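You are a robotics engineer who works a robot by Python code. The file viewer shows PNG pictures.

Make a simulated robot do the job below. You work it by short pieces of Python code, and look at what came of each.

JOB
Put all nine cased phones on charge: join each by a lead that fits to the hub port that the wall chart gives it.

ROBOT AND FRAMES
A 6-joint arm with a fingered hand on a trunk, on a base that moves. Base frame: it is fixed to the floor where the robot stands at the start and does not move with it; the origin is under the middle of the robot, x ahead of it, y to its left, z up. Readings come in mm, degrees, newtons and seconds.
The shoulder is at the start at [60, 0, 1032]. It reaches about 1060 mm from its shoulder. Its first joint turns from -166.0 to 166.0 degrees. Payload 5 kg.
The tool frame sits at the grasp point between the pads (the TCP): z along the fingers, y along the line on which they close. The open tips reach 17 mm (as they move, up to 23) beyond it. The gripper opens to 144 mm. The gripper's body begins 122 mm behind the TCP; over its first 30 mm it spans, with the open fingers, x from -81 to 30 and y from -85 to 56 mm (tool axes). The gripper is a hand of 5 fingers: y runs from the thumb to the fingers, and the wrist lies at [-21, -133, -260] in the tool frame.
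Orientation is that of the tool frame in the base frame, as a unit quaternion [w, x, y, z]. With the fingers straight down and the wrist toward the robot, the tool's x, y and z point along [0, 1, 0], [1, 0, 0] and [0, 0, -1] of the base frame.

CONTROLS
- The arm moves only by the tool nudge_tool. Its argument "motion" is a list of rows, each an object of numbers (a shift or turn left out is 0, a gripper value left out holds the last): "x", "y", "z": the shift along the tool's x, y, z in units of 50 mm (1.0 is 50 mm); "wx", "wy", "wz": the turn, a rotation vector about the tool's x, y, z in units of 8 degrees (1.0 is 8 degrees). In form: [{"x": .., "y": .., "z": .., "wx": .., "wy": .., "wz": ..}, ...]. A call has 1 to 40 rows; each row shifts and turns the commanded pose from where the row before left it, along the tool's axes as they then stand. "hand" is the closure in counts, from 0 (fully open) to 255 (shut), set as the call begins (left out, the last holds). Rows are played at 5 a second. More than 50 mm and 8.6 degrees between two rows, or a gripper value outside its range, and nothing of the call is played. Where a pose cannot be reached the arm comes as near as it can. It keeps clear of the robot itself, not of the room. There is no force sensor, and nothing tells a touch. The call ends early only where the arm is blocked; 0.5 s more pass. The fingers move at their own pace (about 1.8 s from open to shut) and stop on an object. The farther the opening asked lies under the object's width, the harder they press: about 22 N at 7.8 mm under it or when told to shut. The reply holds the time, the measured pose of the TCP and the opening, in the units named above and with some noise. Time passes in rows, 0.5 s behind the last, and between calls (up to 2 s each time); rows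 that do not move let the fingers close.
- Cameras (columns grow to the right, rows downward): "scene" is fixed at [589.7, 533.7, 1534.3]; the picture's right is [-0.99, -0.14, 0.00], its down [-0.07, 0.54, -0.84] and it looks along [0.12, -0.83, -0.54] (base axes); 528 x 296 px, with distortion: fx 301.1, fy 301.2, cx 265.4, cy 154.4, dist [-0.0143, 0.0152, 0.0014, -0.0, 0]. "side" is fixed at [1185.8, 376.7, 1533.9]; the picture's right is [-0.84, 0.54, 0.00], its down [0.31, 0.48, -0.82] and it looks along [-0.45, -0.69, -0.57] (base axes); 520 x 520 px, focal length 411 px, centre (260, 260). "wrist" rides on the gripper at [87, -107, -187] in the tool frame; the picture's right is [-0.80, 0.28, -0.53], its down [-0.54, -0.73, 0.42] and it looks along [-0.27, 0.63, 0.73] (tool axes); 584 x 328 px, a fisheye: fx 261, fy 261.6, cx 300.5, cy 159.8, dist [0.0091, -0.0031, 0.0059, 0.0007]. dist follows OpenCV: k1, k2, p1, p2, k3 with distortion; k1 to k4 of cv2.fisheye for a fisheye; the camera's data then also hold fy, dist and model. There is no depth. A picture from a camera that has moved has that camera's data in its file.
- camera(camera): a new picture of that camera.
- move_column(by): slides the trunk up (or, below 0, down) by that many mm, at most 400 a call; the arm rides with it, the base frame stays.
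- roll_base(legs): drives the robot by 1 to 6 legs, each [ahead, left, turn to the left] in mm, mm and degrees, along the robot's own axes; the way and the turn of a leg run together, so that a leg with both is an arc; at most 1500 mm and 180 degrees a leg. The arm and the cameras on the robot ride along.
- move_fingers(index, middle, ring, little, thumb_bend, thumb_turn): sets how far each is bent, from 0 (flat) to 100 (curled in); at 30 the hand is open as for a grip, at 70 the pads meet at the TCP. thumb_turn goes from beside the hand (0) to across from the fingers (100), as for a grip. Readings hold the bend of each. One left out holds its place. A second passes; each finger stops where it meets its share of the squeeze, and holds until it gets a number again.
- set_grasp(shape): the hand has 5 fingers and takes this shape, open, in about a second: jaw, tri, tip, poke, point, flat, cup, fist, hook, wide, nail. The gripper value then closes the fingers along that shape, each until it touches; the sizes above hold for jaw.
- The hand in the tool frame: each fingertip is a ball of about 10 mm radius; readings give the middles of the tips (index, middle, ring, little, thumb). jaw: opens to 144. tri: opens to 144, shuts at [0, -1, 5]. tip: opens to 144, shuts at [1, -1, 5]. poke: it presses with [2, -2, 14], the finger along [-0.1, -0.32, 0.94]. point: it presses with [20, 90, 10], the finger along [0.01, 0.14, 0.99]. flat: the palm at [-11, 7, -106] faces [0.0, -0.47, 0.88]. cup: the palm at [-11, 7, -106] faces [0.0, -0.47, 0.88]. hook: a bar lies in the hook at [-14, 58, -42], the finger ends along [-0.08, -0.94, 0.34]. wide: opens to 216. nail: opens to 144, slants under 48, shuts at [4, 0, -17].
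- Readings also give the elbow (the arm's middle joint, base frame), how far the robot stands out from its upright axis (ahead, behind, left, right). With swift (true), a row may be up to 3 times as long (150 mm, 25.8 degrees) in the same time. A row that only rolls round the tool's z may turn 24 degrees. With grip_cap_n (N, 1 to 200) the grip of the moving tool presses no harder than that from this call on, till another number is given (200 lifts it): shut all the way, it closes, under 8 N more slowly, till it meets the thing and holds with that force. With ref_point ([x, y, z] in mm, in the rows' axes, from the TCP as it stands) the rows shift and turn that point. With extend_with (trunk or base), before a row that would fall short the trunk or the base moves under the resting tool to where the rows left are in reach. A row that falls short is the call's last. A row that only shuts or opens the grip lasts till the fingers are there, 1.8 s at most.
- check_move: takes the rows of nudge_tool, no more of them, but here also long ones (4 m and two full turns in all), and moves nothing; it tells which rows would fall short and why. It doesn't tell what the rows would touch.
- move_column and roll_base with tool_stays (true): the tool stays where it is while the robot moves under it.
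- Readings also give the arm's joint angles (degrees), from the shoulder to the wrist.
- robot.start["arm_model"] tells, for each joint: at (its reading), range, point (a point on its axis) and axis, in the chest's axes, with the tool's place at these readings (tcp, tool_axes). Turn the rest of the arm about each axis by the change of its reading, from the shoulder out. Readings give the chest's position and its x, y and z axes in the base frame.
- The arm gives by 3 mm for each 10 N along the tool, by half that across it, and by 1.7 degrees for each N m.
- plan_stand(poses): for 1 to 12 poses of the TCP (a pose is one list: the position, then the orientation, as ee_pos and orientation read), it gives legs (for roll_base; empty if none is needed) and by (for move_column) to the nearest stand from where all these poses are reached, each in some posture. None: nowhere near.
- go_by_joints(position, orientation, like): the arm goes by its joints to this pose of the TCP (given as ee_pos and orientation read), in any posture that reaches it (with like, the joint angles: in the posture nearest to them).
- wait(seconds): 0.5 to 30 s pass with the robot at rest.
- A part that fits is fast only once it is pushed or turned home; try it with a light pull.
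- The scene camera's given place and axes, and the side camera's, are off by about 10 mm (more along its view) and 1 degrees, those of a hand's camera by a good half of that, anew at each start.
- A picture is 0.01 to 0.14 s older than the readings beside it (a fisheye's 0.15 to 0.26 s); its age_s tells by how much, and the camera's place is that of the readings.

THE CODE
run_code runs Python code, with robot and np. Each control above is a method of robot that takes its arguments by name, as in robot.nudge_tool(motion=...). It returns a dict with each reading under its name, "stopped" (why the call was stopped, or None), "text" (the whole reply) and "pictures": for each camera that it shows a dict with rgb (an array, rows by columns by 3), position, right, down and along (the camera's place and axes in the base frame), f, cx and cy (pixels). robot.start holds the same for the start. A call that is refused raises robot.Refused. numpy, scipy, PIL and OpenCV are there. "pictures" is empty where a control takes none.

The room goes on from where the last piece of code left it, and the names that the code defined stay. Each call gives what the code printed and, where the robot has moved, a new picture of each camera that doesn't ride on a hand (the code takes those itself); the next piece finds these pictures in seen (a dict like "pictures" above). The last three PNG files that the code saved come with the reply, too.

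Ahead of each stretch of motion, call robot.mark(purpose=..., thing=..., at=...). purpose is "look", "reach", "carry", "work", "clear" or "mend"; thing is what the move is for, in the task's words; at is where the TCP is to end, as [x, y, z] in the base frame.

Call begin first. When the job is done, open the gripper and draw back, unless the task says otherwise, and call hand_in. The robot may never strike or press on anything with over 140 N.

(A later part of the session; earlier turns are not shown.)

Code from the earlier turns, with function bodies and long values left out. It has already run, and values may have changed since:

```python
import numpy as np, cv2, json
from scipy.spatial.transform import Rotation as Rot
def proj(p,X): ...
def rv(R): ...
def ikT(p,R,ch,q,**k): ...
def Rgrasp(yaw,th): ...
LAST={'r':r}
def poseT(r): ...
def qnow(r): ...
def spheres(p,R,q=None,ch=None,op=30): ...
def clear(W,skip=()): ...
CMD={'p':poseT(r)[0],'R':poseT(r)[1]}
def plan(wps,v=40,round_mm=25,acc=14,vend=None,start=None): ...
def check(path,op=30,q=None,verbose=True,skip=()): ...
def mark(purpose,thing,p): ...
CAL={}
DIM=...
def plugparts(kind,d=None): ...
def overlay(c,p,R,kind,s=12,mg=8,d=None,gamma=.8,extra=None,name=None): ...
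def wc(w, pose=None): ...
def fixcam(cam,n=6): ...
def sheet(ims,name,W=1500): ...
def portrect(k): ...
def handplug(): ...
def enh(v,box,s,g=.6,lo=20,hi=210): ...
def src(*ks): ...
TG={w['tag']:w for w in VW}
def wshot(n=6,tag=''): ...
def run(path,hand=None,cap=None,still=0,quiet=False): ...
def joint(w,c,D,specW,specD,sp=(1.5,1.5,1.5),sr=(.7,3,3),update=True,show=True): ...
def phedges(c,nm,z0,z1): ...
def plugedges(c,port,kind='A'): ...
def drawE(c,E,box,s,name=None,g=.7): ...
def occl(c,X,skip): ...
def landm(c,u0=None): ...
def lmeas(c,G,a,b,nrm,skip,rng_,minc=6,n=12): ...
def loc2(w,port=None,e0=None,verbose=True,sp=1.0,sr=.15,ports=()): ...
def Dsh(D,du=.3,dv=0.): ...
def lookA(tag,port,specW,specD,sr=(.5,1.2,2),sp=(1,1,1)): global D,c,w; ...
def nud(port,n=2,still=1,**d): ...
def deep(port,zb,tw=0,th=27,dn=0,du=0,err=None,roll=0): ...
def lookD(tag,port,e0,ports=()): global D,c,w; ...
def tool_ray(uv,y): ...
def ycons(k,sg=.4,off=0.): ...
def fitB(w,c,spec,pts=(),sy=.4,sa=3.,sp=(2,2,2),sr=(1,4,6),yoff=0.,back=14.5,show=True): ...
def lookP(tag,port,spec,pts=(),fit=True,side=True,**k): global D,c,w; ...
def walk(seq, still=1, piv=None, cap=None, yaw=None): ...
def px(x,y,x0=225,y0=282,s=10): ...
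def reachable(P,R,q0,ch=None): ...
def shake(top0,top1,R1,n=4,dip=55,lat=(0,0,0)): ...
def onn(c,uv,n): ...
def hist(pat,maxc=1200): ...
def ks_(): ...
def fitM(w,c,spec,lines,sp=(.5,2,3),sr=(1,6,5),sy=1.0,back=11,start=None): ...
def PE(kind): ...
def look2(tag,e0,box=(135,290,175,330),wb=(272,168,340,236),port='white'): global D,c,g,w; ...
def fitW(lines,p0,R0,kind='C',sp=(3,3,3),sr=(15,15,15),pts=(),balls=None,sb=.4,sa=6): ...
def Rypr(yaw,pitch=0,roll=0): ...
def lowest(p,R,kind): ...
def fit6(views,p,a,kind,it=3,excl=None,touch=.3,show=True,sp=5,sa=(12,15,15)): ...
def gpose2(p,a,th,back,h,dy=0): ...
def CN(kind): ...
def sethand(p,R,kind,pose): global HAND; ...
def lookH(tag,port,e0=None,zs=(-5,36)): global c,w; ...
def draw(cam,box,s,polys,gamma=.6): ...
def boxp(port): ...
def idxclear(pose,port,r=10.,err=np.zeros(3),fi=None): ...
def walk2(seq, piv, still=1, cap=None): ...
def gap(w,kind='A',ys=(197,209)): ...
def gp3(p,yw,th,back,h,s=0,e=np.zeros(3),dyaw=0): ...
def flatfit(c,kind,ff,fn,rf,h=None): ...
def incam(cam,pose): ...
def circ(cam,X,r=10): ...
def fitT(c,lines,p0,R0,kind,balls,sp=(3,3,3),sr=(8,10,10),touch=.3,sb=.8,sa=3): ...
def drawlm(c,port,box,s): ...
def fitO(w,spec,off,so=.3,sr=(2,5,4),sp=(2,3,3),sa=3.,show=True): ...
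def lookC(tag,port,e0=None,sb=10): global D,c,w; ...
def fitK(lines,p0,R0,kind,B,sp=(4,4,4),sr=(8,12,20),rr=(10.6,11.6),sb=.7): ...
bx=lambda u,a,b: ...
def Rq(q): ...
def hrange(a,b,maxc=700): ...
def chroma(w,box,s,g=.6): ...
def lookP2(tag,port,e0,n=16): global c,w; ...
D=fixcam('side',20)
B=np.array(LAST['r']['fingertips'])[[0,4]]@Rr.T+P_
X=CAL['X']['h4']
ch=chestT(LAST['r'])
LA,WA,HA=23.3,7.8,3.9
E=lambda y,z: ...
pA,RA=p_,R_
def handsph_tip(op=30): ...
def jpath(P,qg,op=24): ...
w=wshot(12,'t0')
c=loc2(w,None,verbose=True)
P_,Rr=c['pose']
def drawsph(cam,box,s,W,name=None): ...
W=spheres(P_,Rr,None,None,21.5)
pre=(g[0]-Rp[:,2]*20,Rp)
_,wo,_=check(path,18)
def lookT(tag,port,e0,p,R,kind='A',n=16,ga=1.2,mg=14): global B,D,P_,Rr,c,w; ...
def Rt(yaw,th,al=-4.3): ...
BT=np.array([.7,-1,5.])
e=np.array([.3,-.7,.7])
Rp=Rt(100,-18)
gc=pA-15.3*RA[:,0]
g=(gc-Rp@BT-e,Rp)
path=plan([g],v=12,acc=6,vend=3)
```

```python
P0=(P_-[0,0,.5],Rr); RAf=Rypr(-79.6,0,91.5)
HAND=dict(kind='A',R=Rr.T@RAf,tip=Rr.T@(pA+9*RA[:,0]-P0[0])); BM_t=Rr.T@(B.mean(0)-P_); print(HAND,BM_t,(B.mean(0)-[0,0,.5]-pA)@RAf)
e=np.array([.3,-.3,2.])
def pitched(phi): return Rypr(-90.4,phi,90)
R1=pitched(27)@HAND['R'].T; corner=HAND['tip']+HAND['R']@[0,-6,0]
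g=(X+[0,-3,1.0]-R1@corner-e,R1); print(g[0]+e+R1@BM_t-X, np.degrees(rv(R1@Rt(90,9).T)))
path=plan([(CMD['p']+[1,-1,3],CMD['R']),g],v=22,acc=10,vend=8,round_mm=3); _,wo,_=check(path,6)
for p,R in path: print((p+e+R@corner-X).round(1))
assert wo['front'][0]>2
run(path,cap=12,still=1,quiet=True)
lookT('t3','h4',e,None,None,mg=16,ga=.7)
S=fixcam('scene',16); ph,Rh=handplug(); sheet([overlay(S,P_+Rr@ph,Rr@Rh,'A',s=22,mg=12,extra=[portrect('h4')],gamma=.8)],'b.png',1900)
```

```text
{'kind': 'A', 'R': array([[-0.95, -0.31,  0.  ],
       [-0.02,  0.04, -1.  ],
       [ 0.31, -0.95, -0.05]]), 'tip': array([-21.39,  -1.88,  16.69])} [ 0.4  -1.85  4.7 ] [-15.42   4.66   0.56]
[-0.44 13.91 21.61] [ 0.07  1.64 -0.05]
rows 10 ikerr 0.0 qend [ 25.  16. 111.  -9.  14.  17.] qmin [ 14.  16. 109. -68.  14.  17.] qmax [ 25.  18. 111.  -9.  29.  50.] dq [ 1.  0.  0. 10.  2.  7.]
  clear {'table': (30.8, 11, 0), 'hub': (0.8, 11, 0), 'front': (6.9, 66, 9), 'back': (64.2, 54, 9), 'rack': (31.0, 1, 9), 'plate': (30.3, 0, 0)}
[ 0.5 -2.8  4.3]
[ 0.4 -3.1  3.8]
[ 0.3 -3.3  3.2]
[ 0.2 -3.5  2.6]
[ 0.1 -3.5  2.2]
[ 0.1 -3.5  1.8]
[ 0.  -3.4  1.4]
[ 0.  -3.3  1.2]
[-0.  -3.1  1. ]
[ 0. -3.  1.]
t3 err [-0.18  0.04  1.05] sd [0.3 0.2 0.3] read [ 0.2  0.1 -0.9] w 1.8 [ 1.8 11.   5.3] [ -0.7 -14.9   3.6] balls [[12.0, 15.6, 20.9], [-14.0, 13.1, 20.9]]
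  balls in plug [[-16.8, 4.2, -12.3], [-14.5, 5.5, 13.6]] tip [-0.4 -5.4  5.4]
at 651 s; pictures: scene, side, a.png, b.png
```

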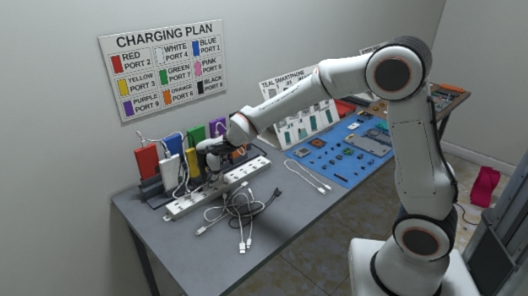

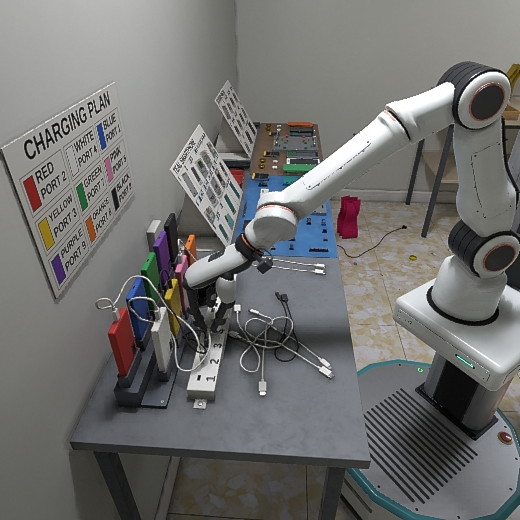

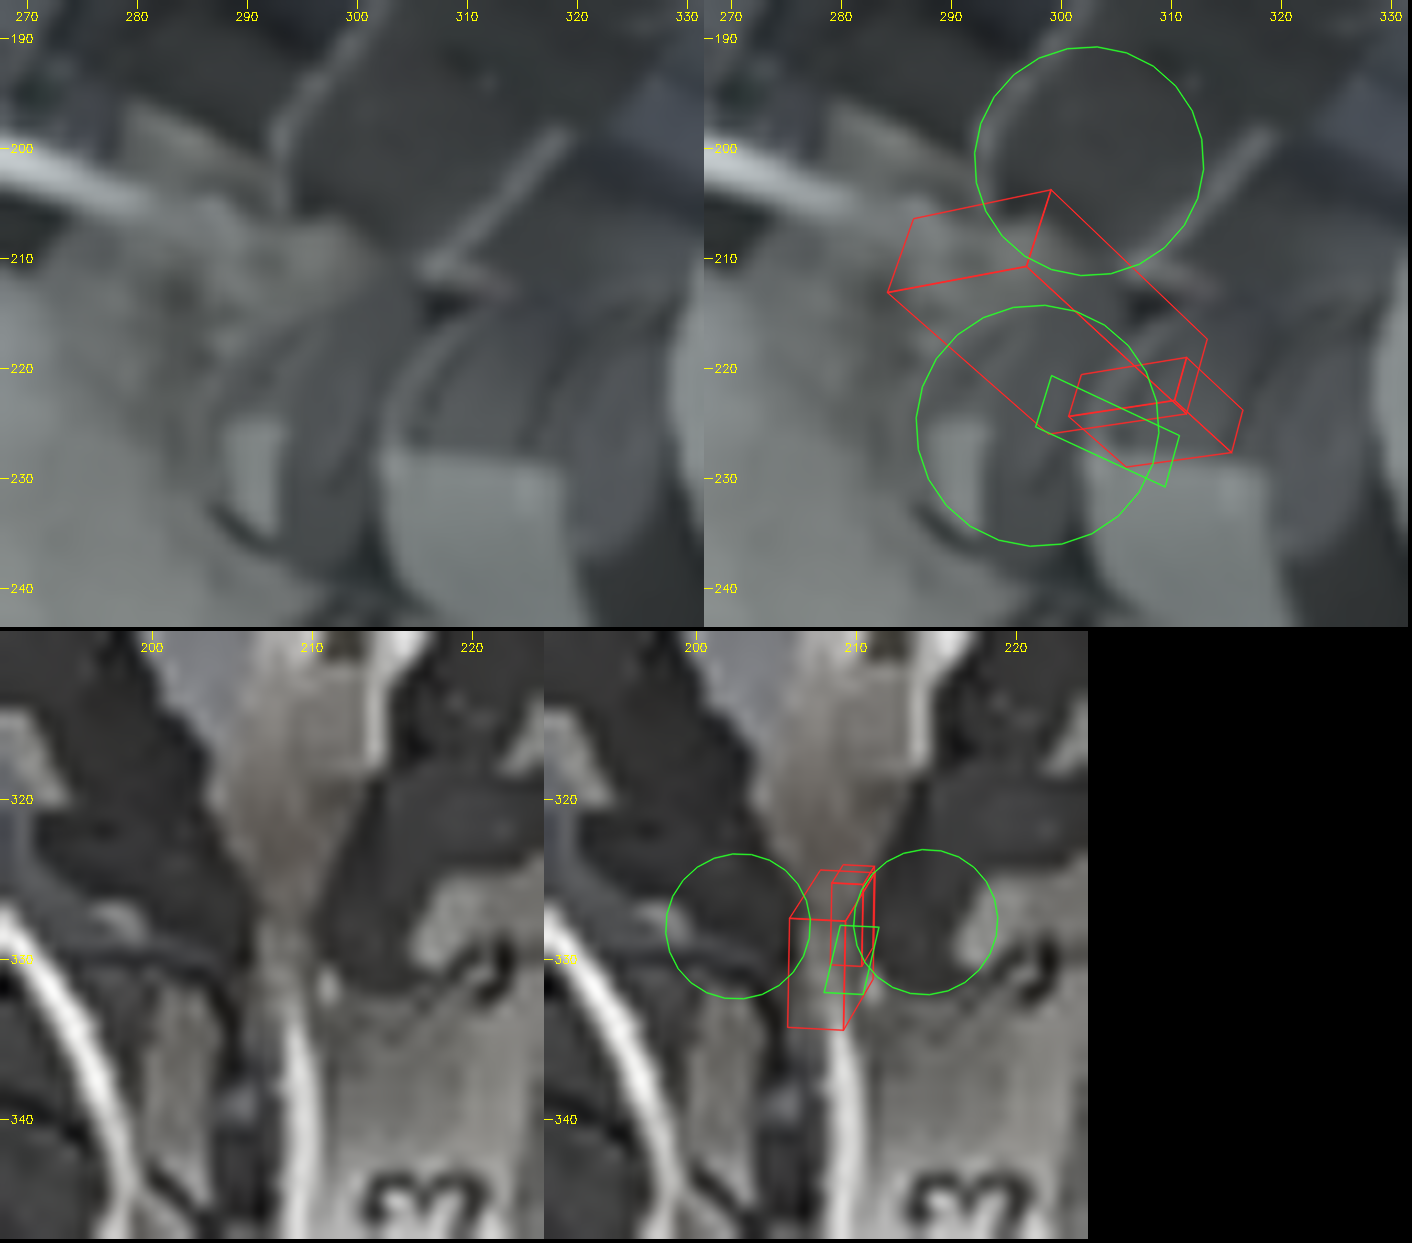

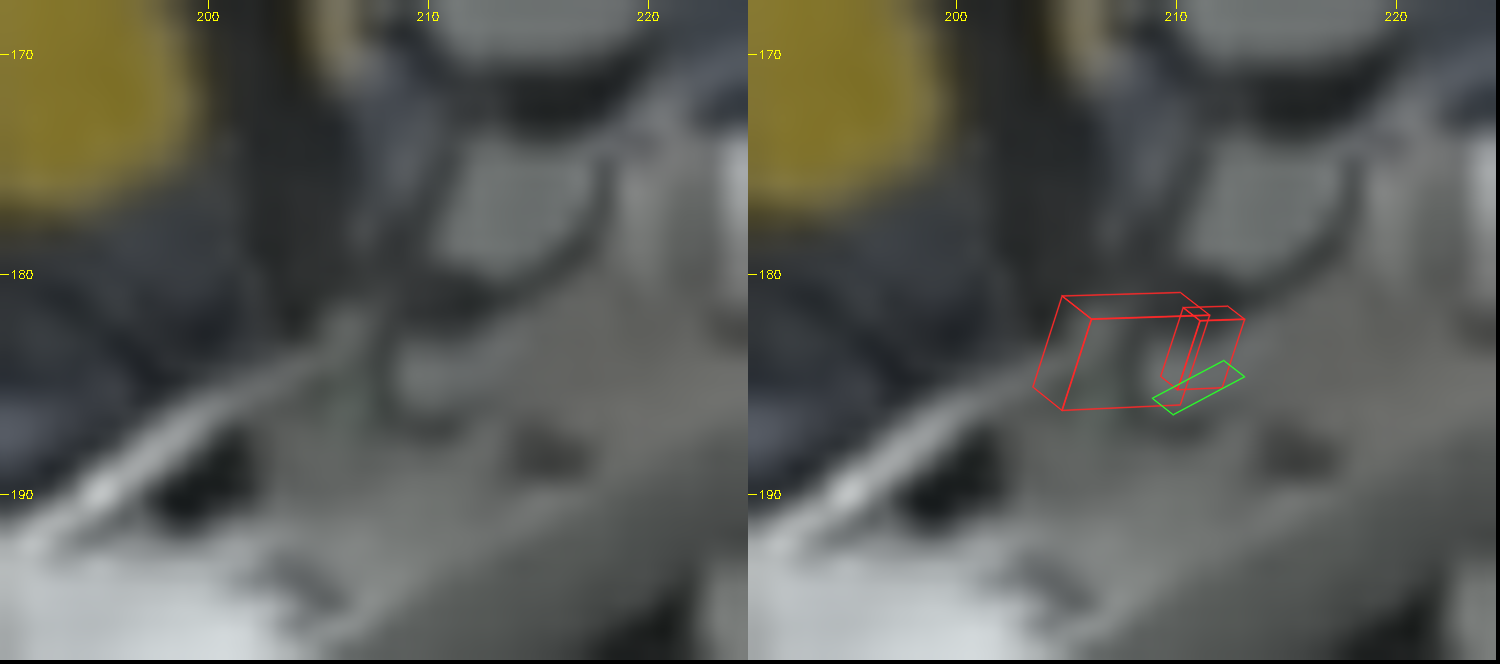

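```python
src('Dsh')
D=fixcam('side',40); w=wshot(40,'t3b'); c=wc(w,(P_,Rr)); 
def ov2(cam,p,R,kind,box,s,lo,hi,extra=(),g=1.):
    im=enh(cam,box,s,g=g,lo=lo,hi=hi).copy(); im2=im.copy(); o=R.T@(cam['position']-p); T=lambda P:np.round(((proj(cam,P)-box[:2]+.5)*s-.5)*16).astype(np.int32)
    for pt in plugparts(kind,None)[1:]:
        for f in pt[0]:
            if np.cross(f[1]-f[0],f[2]-f[1])@(o-f[0])>0: cv2.polylines(im2,[T(f@R.T+p)],True,(255,40,40),1,cv2.LINE_AA,4)
    cv2.polylines(im2,[T(p+np.array([[-DIM[kind]['L'],0,0],[-DIM[kind]['L']-8,0,0],[-DIM[kind]['L']-16,0,0]])@R.T)],False,(255,0,255),1,cv2.LINE_AA,4)
    for f in extra: cv2.polylines(im2,[T(f)],True,(40,255,40),1,cv2.LINE_AA,4)
    for u in range(box[0]//5*5+5,box[2],5): cv2.putText(im,str(u),(int((u-box[0]+.5)*s)-12,12),0,.38,(255,255,0),1); cv2.line(im,(int((u-box[0]+.5)*s),14),(int((u-box[0]+.5)*s),22),(255,255,0),1)
    for v in range(box[1]//5*5+5,box[3],5): cv2.putText(im,str(v),(10,int((v-box[1]+.5)*s)+4),0,.38,(255,255,0),1); cv2.line(im,(0,int((v-box[1]+.5)*s)),(8,int((v-box[1]+.5)*s)),(255,255,0),1)
    return np.hstack([im,im2])
pp,RR=P_+Rr@ph,Rr@Rh
sheet([ov2(D,pp,RR,'A',(198,316,222,344),26,10,130,[portrect('h4')]),ov2(c,pp,RR,'A',(272,194,322,230),18,15,100,[portrect('h4')])],'a.png',1900)
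```

```text
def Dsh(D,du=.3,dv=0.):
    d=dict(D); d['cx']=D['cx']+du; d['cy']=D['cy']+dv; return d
at 651 s; pictures: a.png
```

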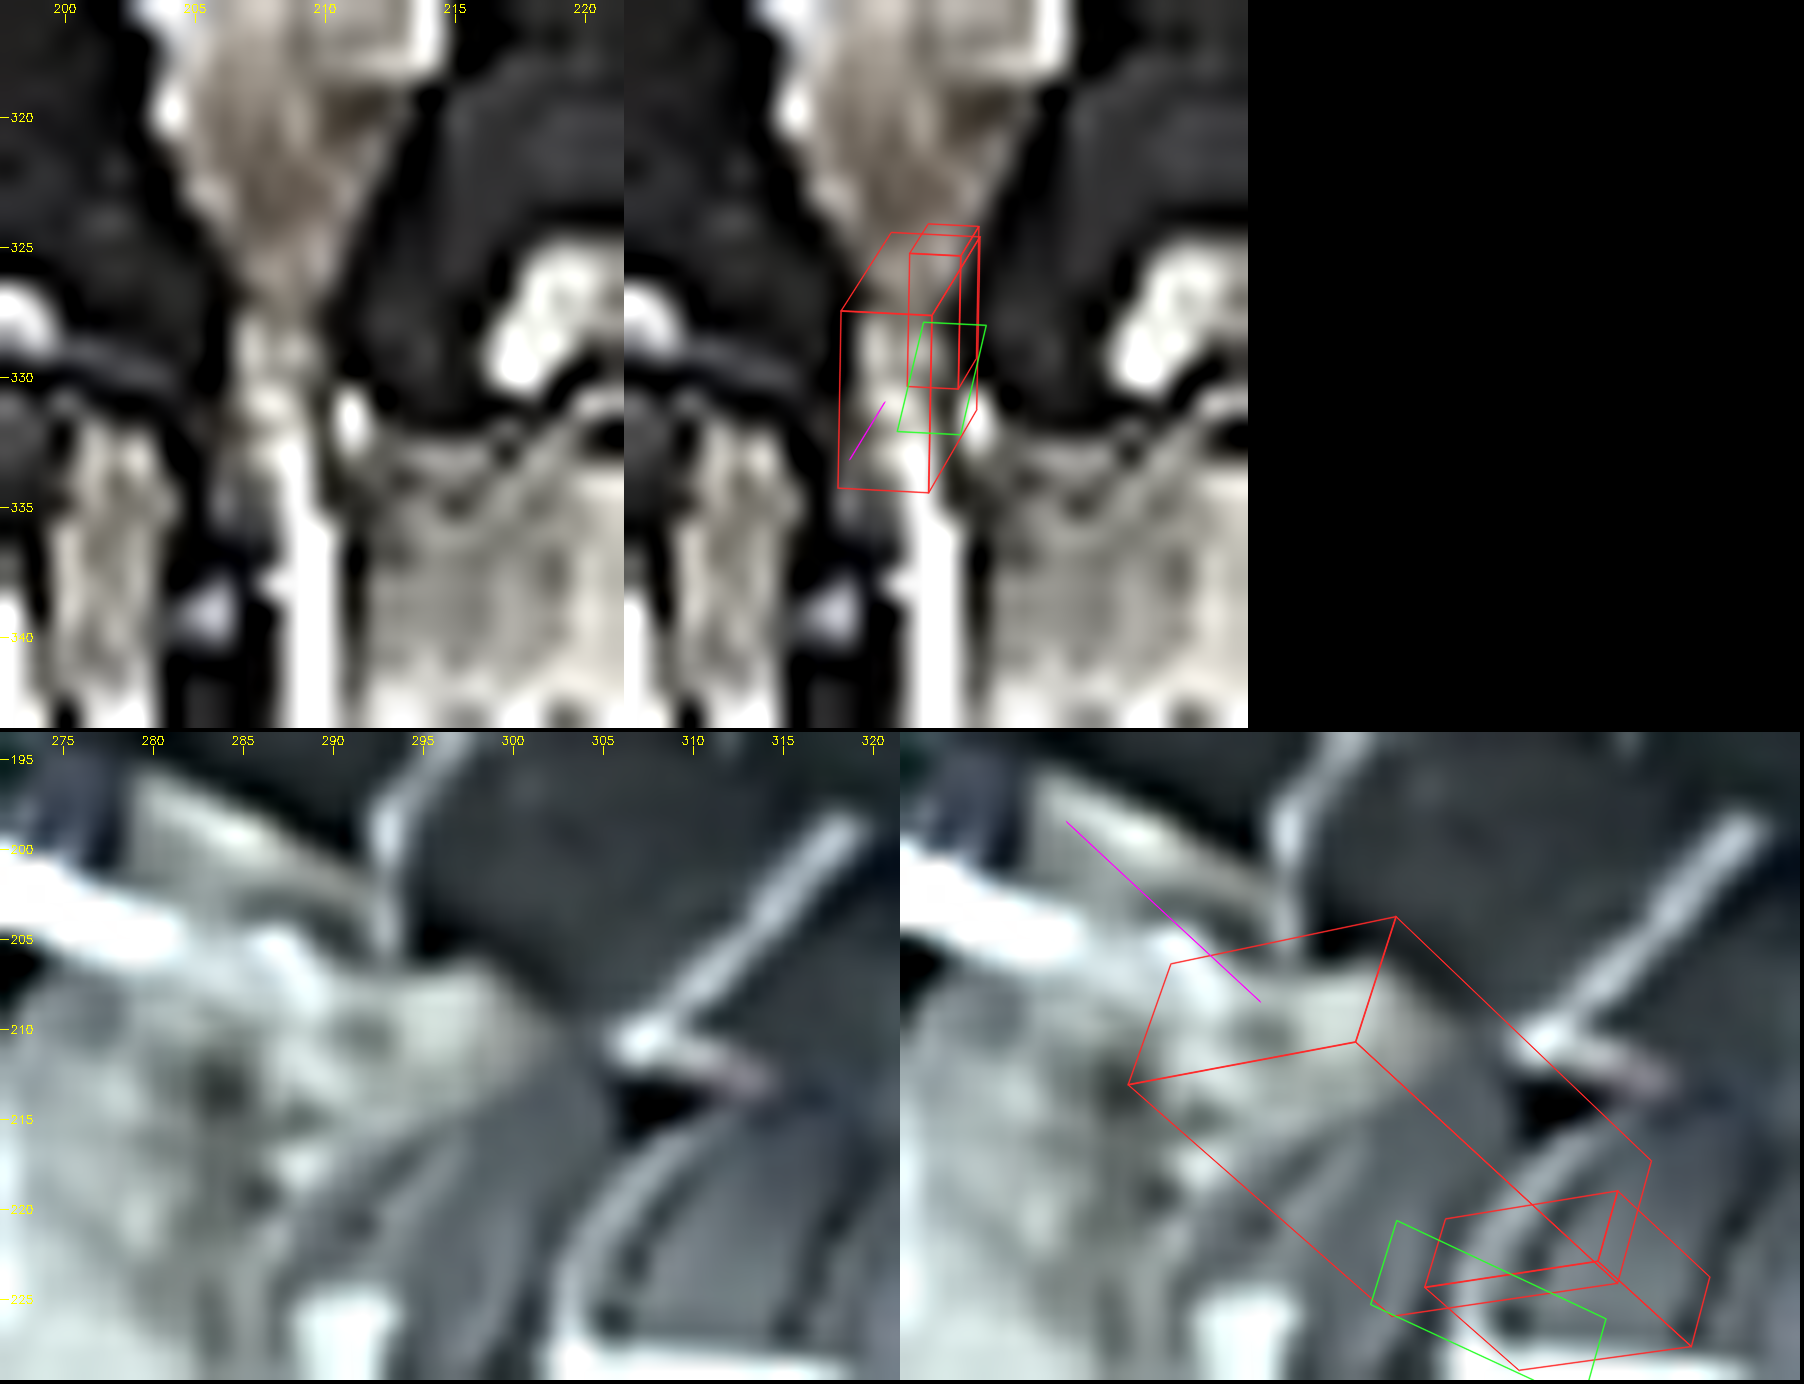

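```python
e=np.array([-.1,0,.6]); R1=CMD['R'].copy()
def atB(dn,du,z,R=None): R=R1 if R is None else R; return (X+[dn,du,z]-R@BM_t-e,R)
arc=lambda a,r:(0.1,-6.3+r*np.cos(np.radians(a)),r*np.sin(np.radians(a)))
path=[atB(.1,14,20.2),atB(.1,13,18.6)]+[atB(*arc(a,24.9)) for a in(47,55,64,73)]
_,wo,_=check(path,6); assert wo['front'][0]>2
mark('work','white phone\'s hub plug upright over port 4',atB(*arc(108,25))[0]); run(path,cap=5,still=1,quiet=True)
def pivplug(phi,Bm,off=(-15.4,4.6,0)): R=pitched(phi); return Bm-R@np.array(off),R
def lookV(tag,phi,off=(-15.4,4.6,0),port='h4',e0=None):
    global w,c,D,P_,Rr,B
    w=wshot(24,tag); c=loc2(w,port,e0=e if e0 is None else np.array(e0,float),verbose=False); P_,Rr=c['pose']; f=np.array(LAST['r']['fingertips']); B=f[[0,4]]@Rr.T+P_; D=Dsh(fixcam('side',24)); X0=CAL['X'][port]; Bm=P_+Rr@BM_t
    print(tag,'err',c['err'].round(2),'read',(poseT(LAST['r'])[0]-CMD['p']).round(1),'w',LAST['r']['gripper_width'],f[0],f[4],'balls',(B-X0).round(1).tolist(),'Bm',(Bm-X0).round(1))
    pp,RR=pivplug(phi,Bm,off); print('  tip',(pp+9*RR[:,0]-X0).round(1)); u,v=proj(D,X0)[0].astype(int)
    sheet([ov2(D,pp,RR,'A',(u-16,v-22,u+12,v+10),20,10,170,[portrect(port)]),ov2(c,pp,RR,'A',(270,190,330,240),15,15,130,[portrect(port)])],'a.png',1900)
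lookV('t4',54)
```

```text
rows 6 ikerr 0.0 qend [ 26.  15. 111.  -5.  15.  12.] qmin [ 25.  15. 111.  -9.  14.  12.] qmax [ 26.  16. 111.  -5.  15.  17.] dq [0. 0. 0. 1. 0. 2.]
  clear {'table': (35.6, 11, 2), 'hub': (5.6, 11, 2), 'front': (5.7, 66, 2), 'back': (63.2, 54, 0), 'rack': (29.5, 1, 2), 'plate': (31.5, 0, 2)}
t4 err [-0.84  0.28  2.19] read [0.6 0.6 1. ] w 0.4 [ 1.8 11.   5.3] [  0.1 -15.4   4.4] balls [[12.2, 2.6, 25.7], [-14.2, 1.1, 25.0]] Bm [-0.6  1.3 25.4]
  tip [-0.7 -9.4  3. ]
at 653 s; pictures: scene, side, a.png
```

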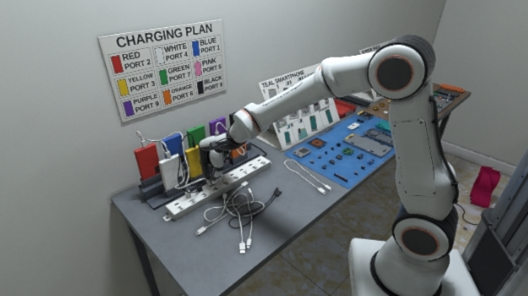

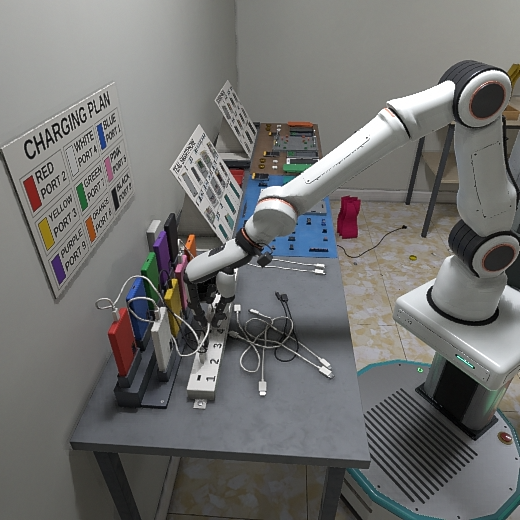

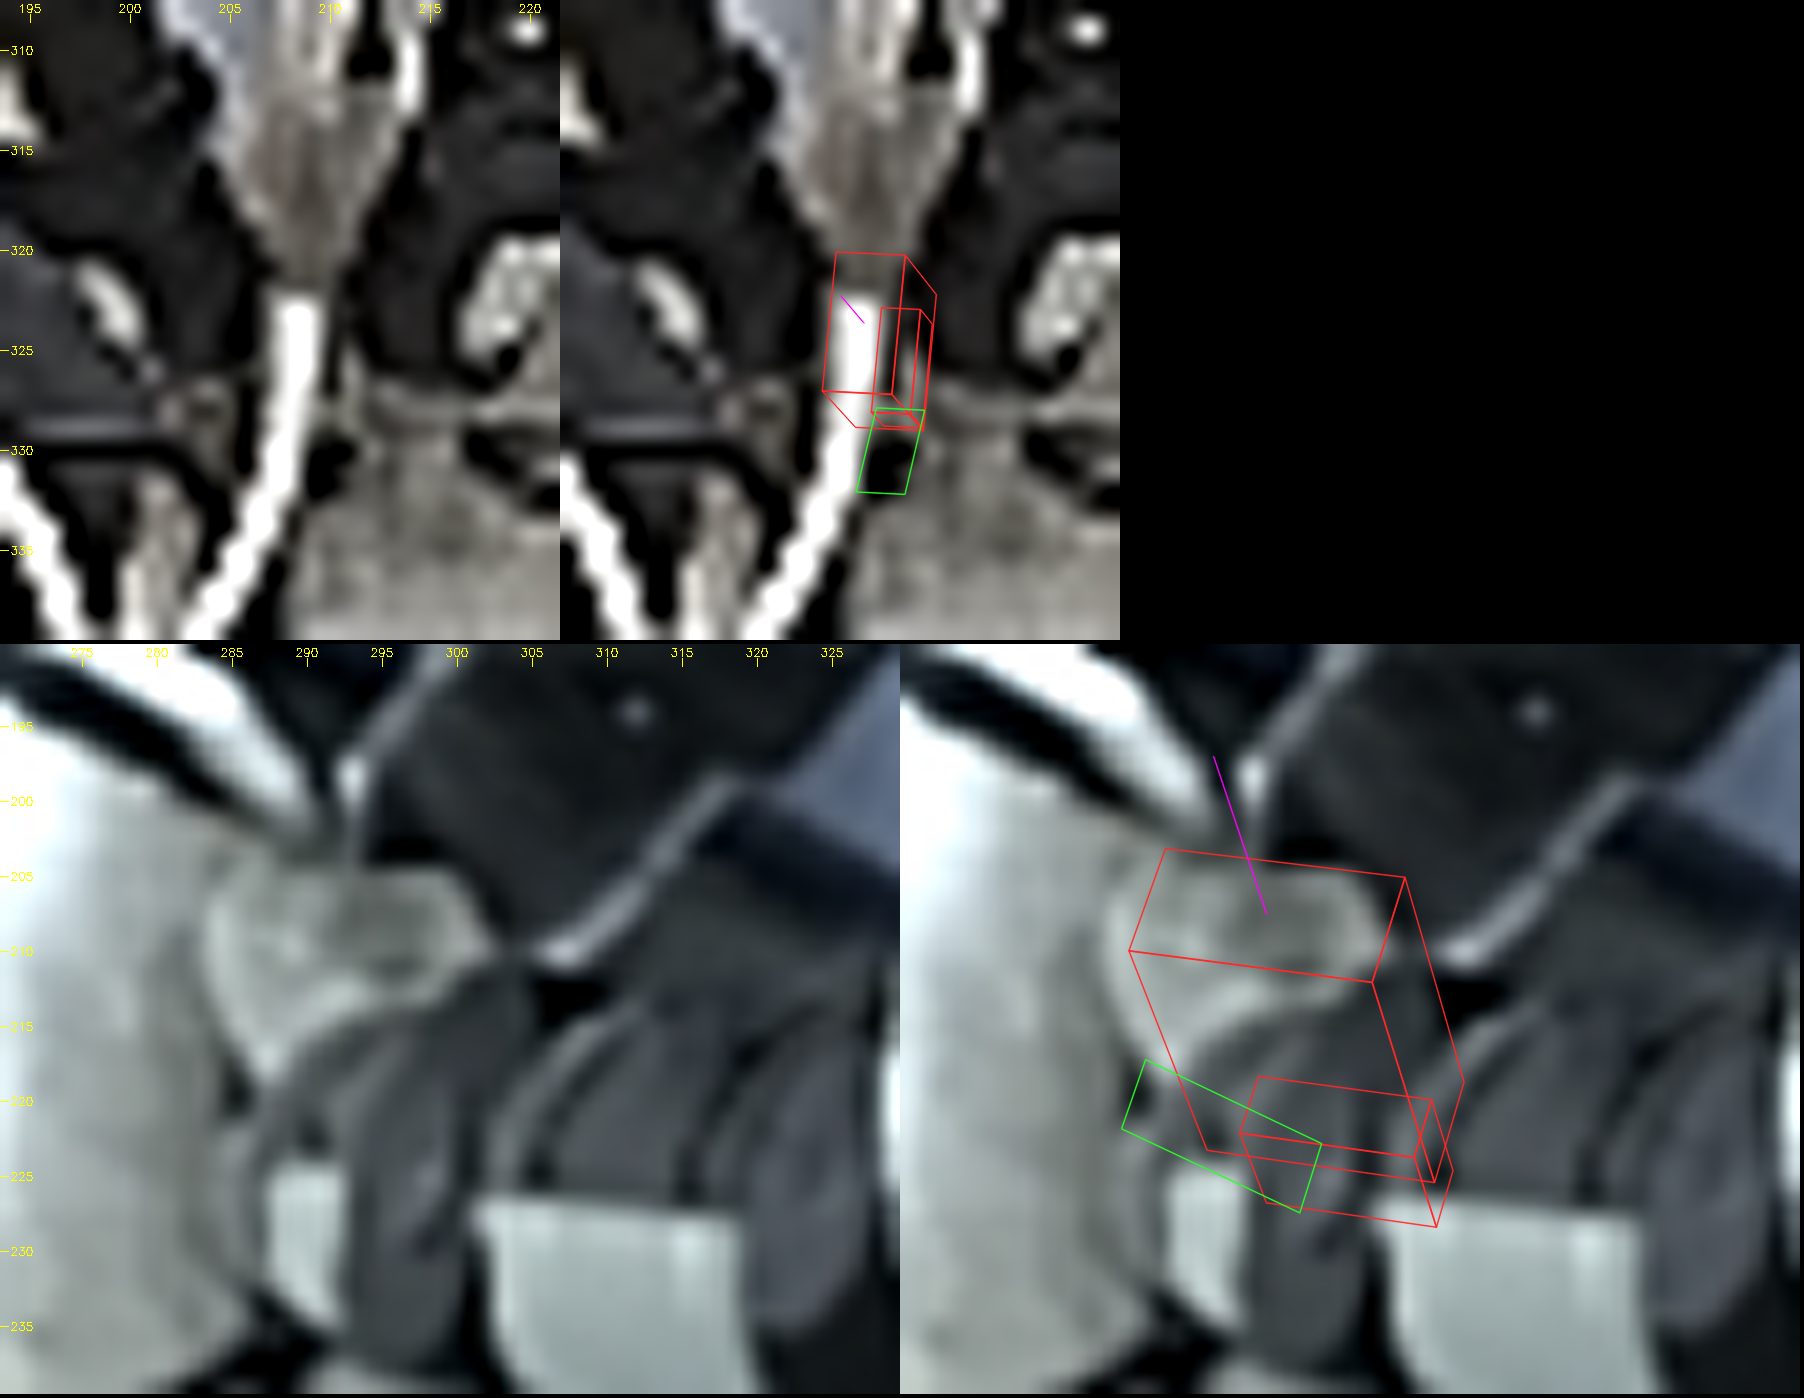

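```python
Bm=P_+Rr@BM_t; p0,R0=pivplug(50,Bm)
L=[(c,(-LA+.4,-WA,-HA+.4),(-LA+.4,WA,-HA+.4),(293.5,204.3),.4),(c,(-LA+.4,-WA,-HA+.4),(-LA+.4,WA,-HA+.4),(297.5,204.4),.4),
   (c,*E(-WA+.3,HA-.4),(283.4,211),.4),(c,*E(-WA+.3,HA-.4),(286.6,217.7),.4),(c,*E(WA-.3,-HA+.4),(299.8,205.6),.5),(c,*E(WA-.3,-HA+.4),(302,209),.5),
   (c,(-LA+.4,-WA+.3,-HA),(-LA+.4,-WA+.3,HA),(283.6,206.5),.5),(D,(-LA-8,0,0),(-LA-8,-3,0),(208.4,324),.4),(D,(-LA-8,0,-2),(-LA-8,0,2),(208.4,323.3),.7)]
p_,R_=fitW(L,p0,R0,'A',sp=(1.2,3,3),sr=(12,3,3))
print('phi',np.degrees(np.arcsin(-R_[2,0])).round(1),'rot',np.degrees(rv(R_@R0.T)).round(1),'Bm in plug',((Bm-p_)@R_).round(1),'corners',(np.array([[9,-6,0],[9,6,0],[0,-7.8,0]])@R_.T+p_-X).round(1).tolist())
sheet([ov2(D,p_,R_,'A',(194,308,222,340),20,10,170,[portrect('h4')]),ov2(c,p_,R_,'A',(270,190,330,240),15,15,130,[portrect('h4')])],'a.png',1900)
sheet([enh(TG[t],(255,175,335,245),8,g=.7,lo=10,hi=160) for t in('t2','t3b','t4')],'b.png',1990)
```

```text
v [-0.5  2.8  0.6  0.8 -0.7  0.9] sd [1.  0.8 1.3 2.7 2.2 2.4] res [ 0.3 -0.3 -0.3  0.2  0.9 -0.6  0.2 -0.  -1. ]
phi 50.8 rot [ 0.8 -0.7  0.9] Bm in plug [-13.2   6.1  -0.7] corners [[-1.0, -3.4, 0.5], [-1.0, -12.7, 8.1], [-1.1, 3.7, 6.3]]
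at 653 s; pictures: a.png, b.png
```

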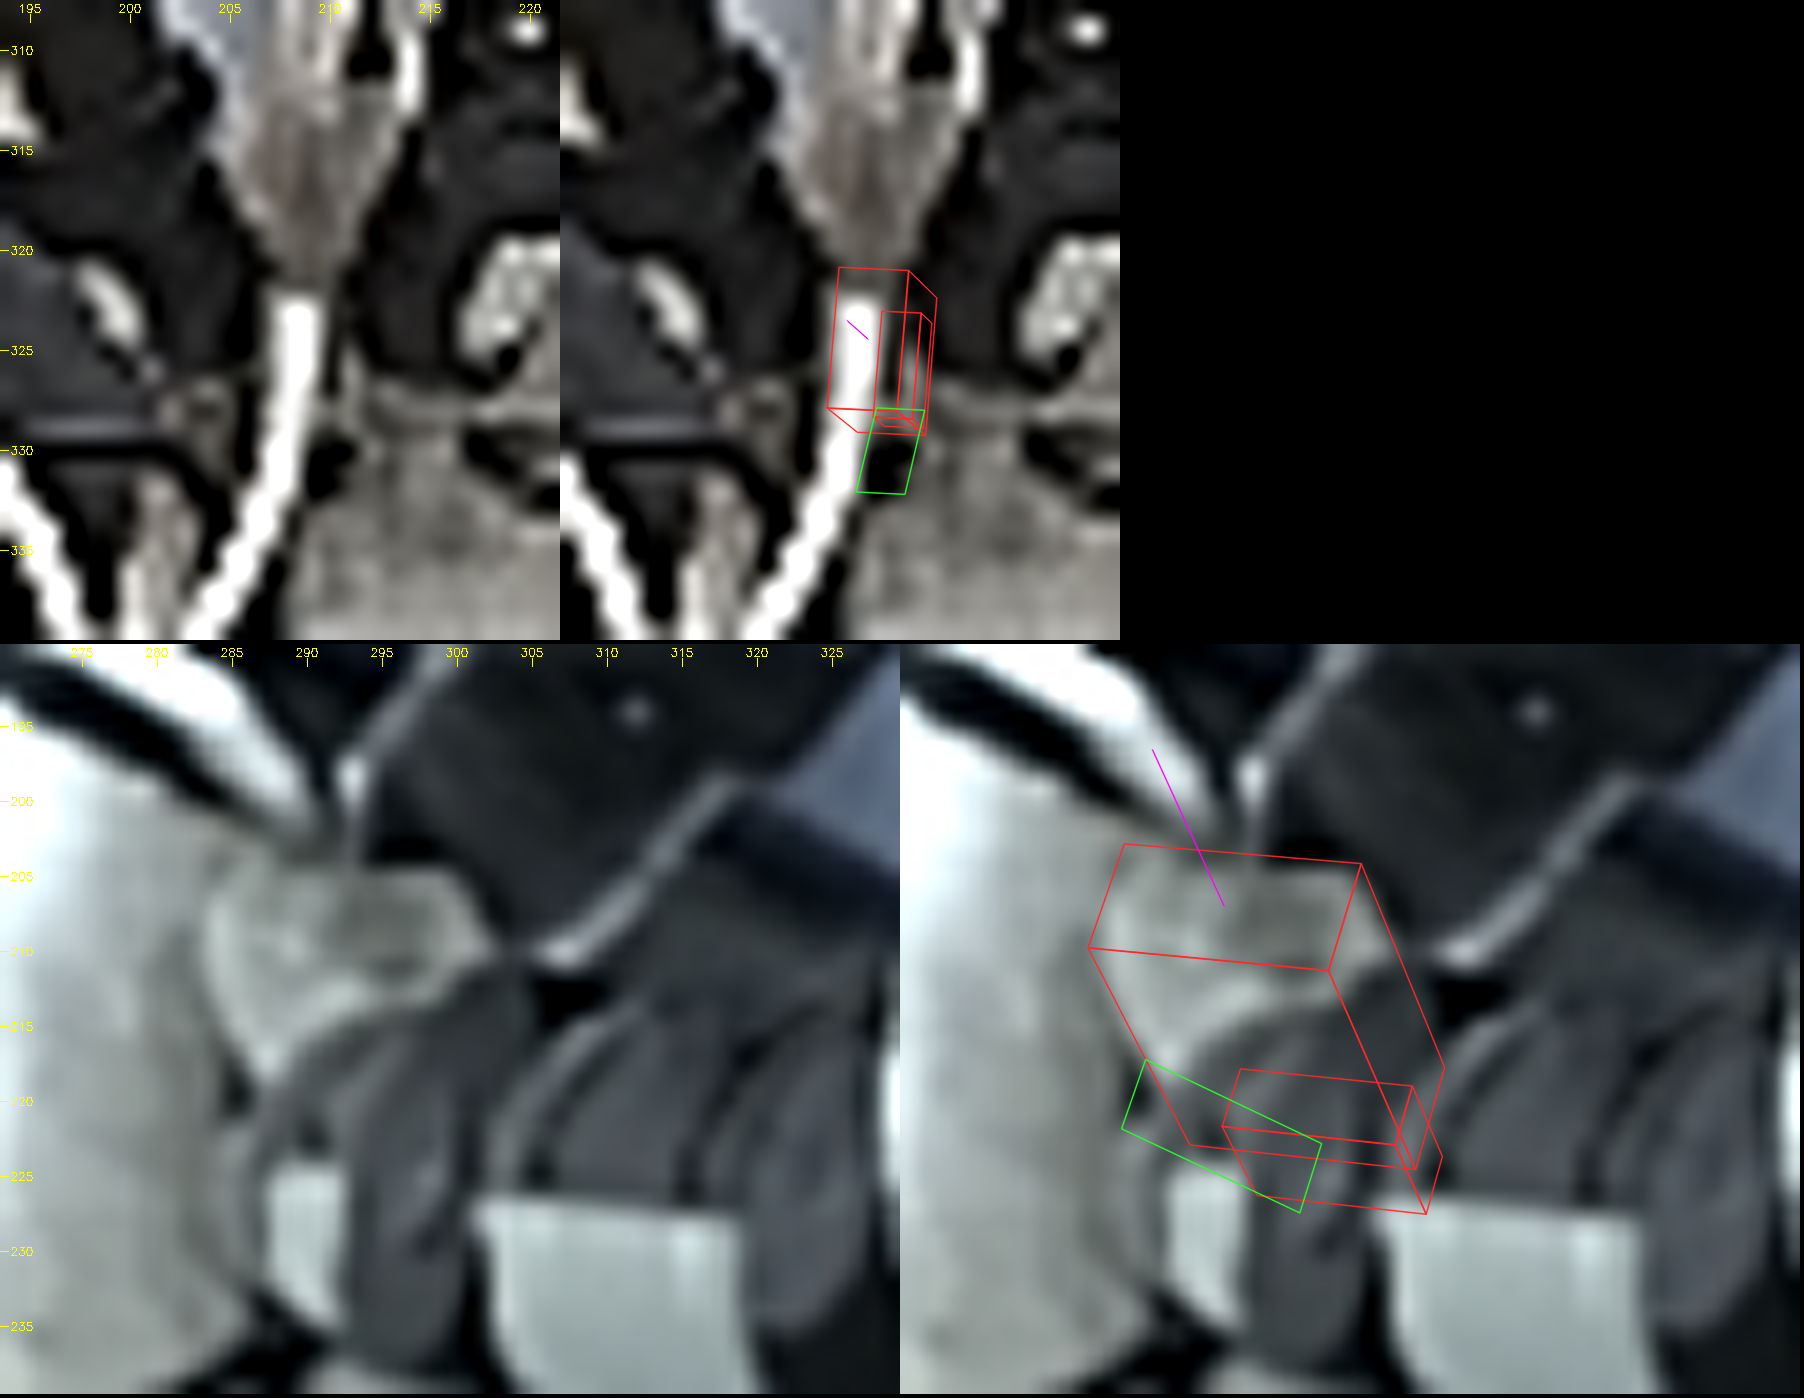

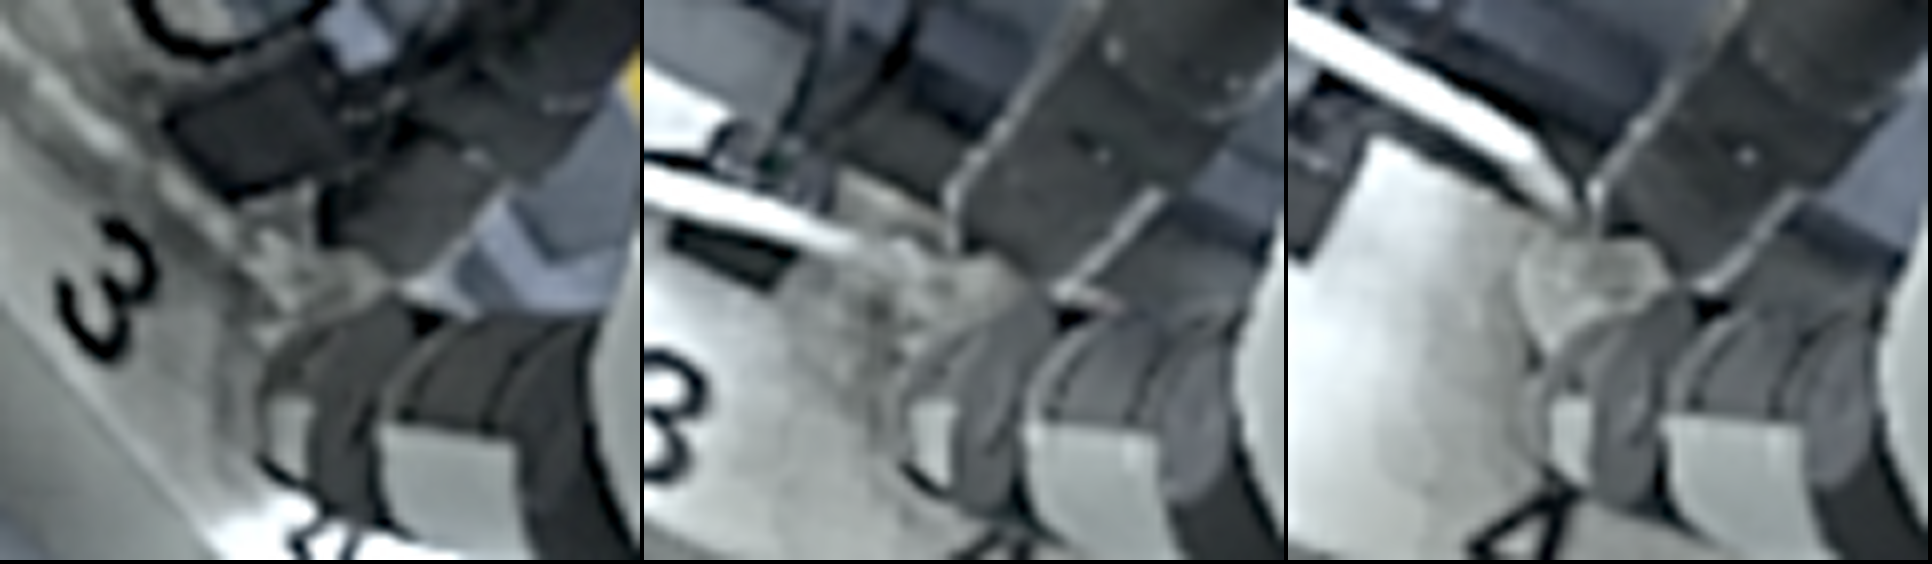

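```python
p1=p_+np.array([.7,-.6,-1.5]); HAND=dict(kind='A',R=Rr.T@pitched(51),tip=Rr.T@(p1+9*pitched(51)[:,0]-P_)); print(HAND['tip'],(Bm-p1)@pitched(51))
e=np.array([-.3,.3,1.]); Pc,Rc=CMD['p'].copy(),CMD['R'].copy(); piv=X+[0,-6.3,0]-c['err']
def rotabout(P,piv,v): Q=Rot.from_rotvec(np.radians(v)).as_matrix(); return (piv+Q@(P[0]-piv),Q@P[1])
def tippose(port,h,phi=90,dn=0,du=0,tw=0,ln=0):
    R=Rot.from_rotvec(np.radians([0,ln,tw])).as_matrix()@pitched(phi)@HAND['R'].T; return (CAL['X'][port]+[dn,du,h]-R@HAND['tip']-e,R)
def plugclear(P,ports,op=8):
    W=spheres(P[0]+e,P[1],None,None,op); out={}
    for k in ports:
        d=np.linalg.norm(np.maximum(0,np.abs(W[:,:3]-CAL['X'][k]-[0,0,11.6])-[3.9,7.8,11.6]),axis=1)-W[:,3]; out[k]=(round(d.min(),1),int(d.argmin()))
    return out
for phi in(75,80,84,90):
    P=tippose('h4',-9,phi); print(phi,ikT(*P,ch,np.array([38,17,111,70,30,-60.]))[0].round(0),plugclear(P,['h3','h5']),{k:v for k,v in clear(spheres(P[0]+e,P[1],None,None,8)).items() if v[0]<30})
g=tippose('h4',1.8,84)
path=plan([rotabout((Pc,Rc),piv,[10,0,0]),rotabout((Pc,Rc),piv,[20,0,0]),g],v=18,acc=8,vend=8,round_mm=2); _,wo,qs=check(path,6); print(qs.round(0))
for p,R in path: print((p+e+R@(HAND['tip']+HAND['R']@[0,-6,0])-X).round(1),(p+e+R@(HAND['tip']+HAND['R']@[0,6,0])-X).round(1))
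```

```text
[-12.95  -2.7   25.45] [-14.8    6.57   0.21]
75 [ 38.  20. 115.  82.  29. -74.] {'h3': (np.float64(25.9), 11), 'h5': (np.float64(11.3), 39)} {'hub': (3.9, 11), 'front': (6.3, 54), 'rack': (15.2, 21)}
80 [ 40.  21. 115.  85.  35. -79.] {'h3': (np.float64(28.1), 11), 'h5': (np.float64(9.7), 39)} {'hub': (3.8, 11), 'front': (6.4, 54), 'rack': (11.5, 21)}
84 [ 42.  23. 115.  86.  40. -82.] {'h3': (np.float64(29.8), 11), 'h5': (np.float64(8.3), 28)} {'hub': (3.6, 11), 'front': (6.4, 54), 'rack': (8.5, 21), 'plate': (29.8, 0)}
90 [ 45.  25. 115.  88.  48. -86.] {'h3': (np.float64(32.3), 11), 'h5': (np.float64(3.0), 28)} {'hub': (3.1, 11), 'front': (6.5, 54), 'rack': (4.2, 21), 'plate': (22.1, 43)}
rows 12 ikerr 0.0 qend [ 42.  22. 115.  84.  40. -80.] qmin [ 27.  15. 112.   3.  14. -80.] qmax [ 42.  22. 115.  84.  40.   5.] dq [ 2.  1.  1. 17.  3. 16.]
  clear {'table': (41.4, 11, 0), 'hub': (11.4, 11, 0), 'front': (5.4, 60, 5), 'back': (63.2, 54, 0), 'rack': (15.0, 32, 11), 'plate': (36.9, 0, 0)}
[[ 27.  15. 112.   3.  14.   5.]
 [ 29.  15. 112.  18.  14. -10.]
 [ 30.  16. 113.  35.  15. -26.]
 [ 32.  16. 113.  49.  16. -39.]
 [ 34.  16. 114.  59.  19. -50.]
 [ 35.  17. 114.  66.  22. -58.]
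 [ 37.  17. 114.  72.  25. -64.]
 [ 38.  18. 115.  76.  29. -69.]
 [ 40.  19. 115.  79.  32. -73.]
 [ 41.  20. 115.  82.  36. -76.]
 [ 42.  21. 115.  83.  39. -79.]
 [ 42.  22. 115.  84.  40. -80.]]
[-0.  -4.  -2.2] [ -0.1 -13.5   5.2]
[-0.  -3.9 -2.1] [ -0.1 -13.8   4.7]
[-0.  -3.9 -2. ] [ -0.1 -14.1   4.4]
[-0.  -3.8 -1.8] [ -0.1 -14.4   4. ]
[-0.  -3.8 -1.7] [ -0.1 -14.6   3.5]
[-0.  -3.8 -1.6] [ -0.1 -14.9   3. ]
[-0.  -3.8 -1.4] [ -0.1 -15.1   2.6]
[-0.  -1.7 -0.9] [ -0.1 -13.2   2.4]
[ 0.   0.6 -0.4] [ -0.1 -11.    2.3]
[0.  2.9 0.2] [-0.1 -8.9  2.3]
[0.  5.  0.8] [-0.  -6.9  2.4]
[0.  6.  1.2] [-0.  -6.   2.4]
at 653 s; pictures: none, as the robot has not moved
```

```python
g=tippose('h4',2.2,81)
wp=[rotabout((Pc,Rc),piv,[8,0,0]),rotabout((Pc,Rc),piv,[16,0,0])]
path=plan(wp,v=11,acc=8,vend=11,round_mm=2)+plan([rotabout((Pc,Rc),piv+[0,0,0],[21,0,0]),g],v=18,acc=14,vend=8,round_mm=2,start=wp[-1]); _,wo,qs=check(path,6)
run(path,still=2,quiet=True)
def lookV(tag,port='h4',e0=None,lo=10,hi=150):
    global w,c,D,P_,Rr,B,pp,RR
    w=wshot(24,tag); c=loc2(w,port,e0=e if e0 is None else np.array(e0,float),verbose=False); P_,Rr=c['pose']; f=np.array(LAST['r']['fingertips']); B=f[[0,4]]@Rr.T+P_; D=Dsh(fixcam('side',24)); X0=CAL['X'][port]; Bm=P_+Rr@BM_t
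    print(tag,'err',c['err'].round(2),'read',(poseT(LAST['r'])[0]-CMD['p']).round(1),'w',LAST['r']['gripper_width'],f[0],f[4],'balls',(B-X0).round(1).tolist(),'Bm',(Bm-X0).round(1),'q',qnow(LAST['r']).round(0))
    ph,Rh=handplug(); pp,RR=P_+Rr@ph,Rr@Rh; print('  tip',(P_+Rr@HAND['tip']-X0).round(1)); u,v=proj(D,X0)[0].astype(int); S=fixcam('scene',16); us,vs=proj(S,X0)[0].astype(int)
    sheet([ov2(D,pp,RR,HAND['kind'],(u-14,v-22,u+10,v+8),21,10,200,[portrect(port)]),ov2(S,pp,RR,HAND['kind'],(us-12,vs-18,us+9,vs+7),21,10,200,[portrect(port)]),ov2(c,pp,RR,HAND['kind'],(270,190,330,240),15,lo,hi,[portrect(port)])],'a.png',1900)
lookV('t5')
```

```text
rows 15 ikerr 0.0 qend [ 41.  20. 115.  83.  37. -77.] qmin [ 27.  15. 112.   3.  14. -77.] qmax [ 41.  20. 115.  83.  37.   5.] dq [ 1.  1.  0. 10.  3. 10.]
  clear {'table': (41.4, 11, 0), 'hub': (11.4, 11, 0), 'front': (5.4, 60, 7), 'back': (63.2, 54, 0), 'rack': (17.6, 32, 14), 'plate': (36.9, 0, 0)}
t5 err [-0.69 -0.61  2.06] read [-0.1 -1.  -0.2] w 0.0 [ 1.7 10.9  6.4] [  0.4 -13.8   5.2] balls [[12.2, -2.1, 27.9], [-12.5, -2.9, 26.9]] Bm [-0.6 -3.7 27.8] q [ 41.  20. 116.  83.  36. -78.]
  tip [-0.3 -1.   3.2]
at 657 s; pictures: scene, side, a.png
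```

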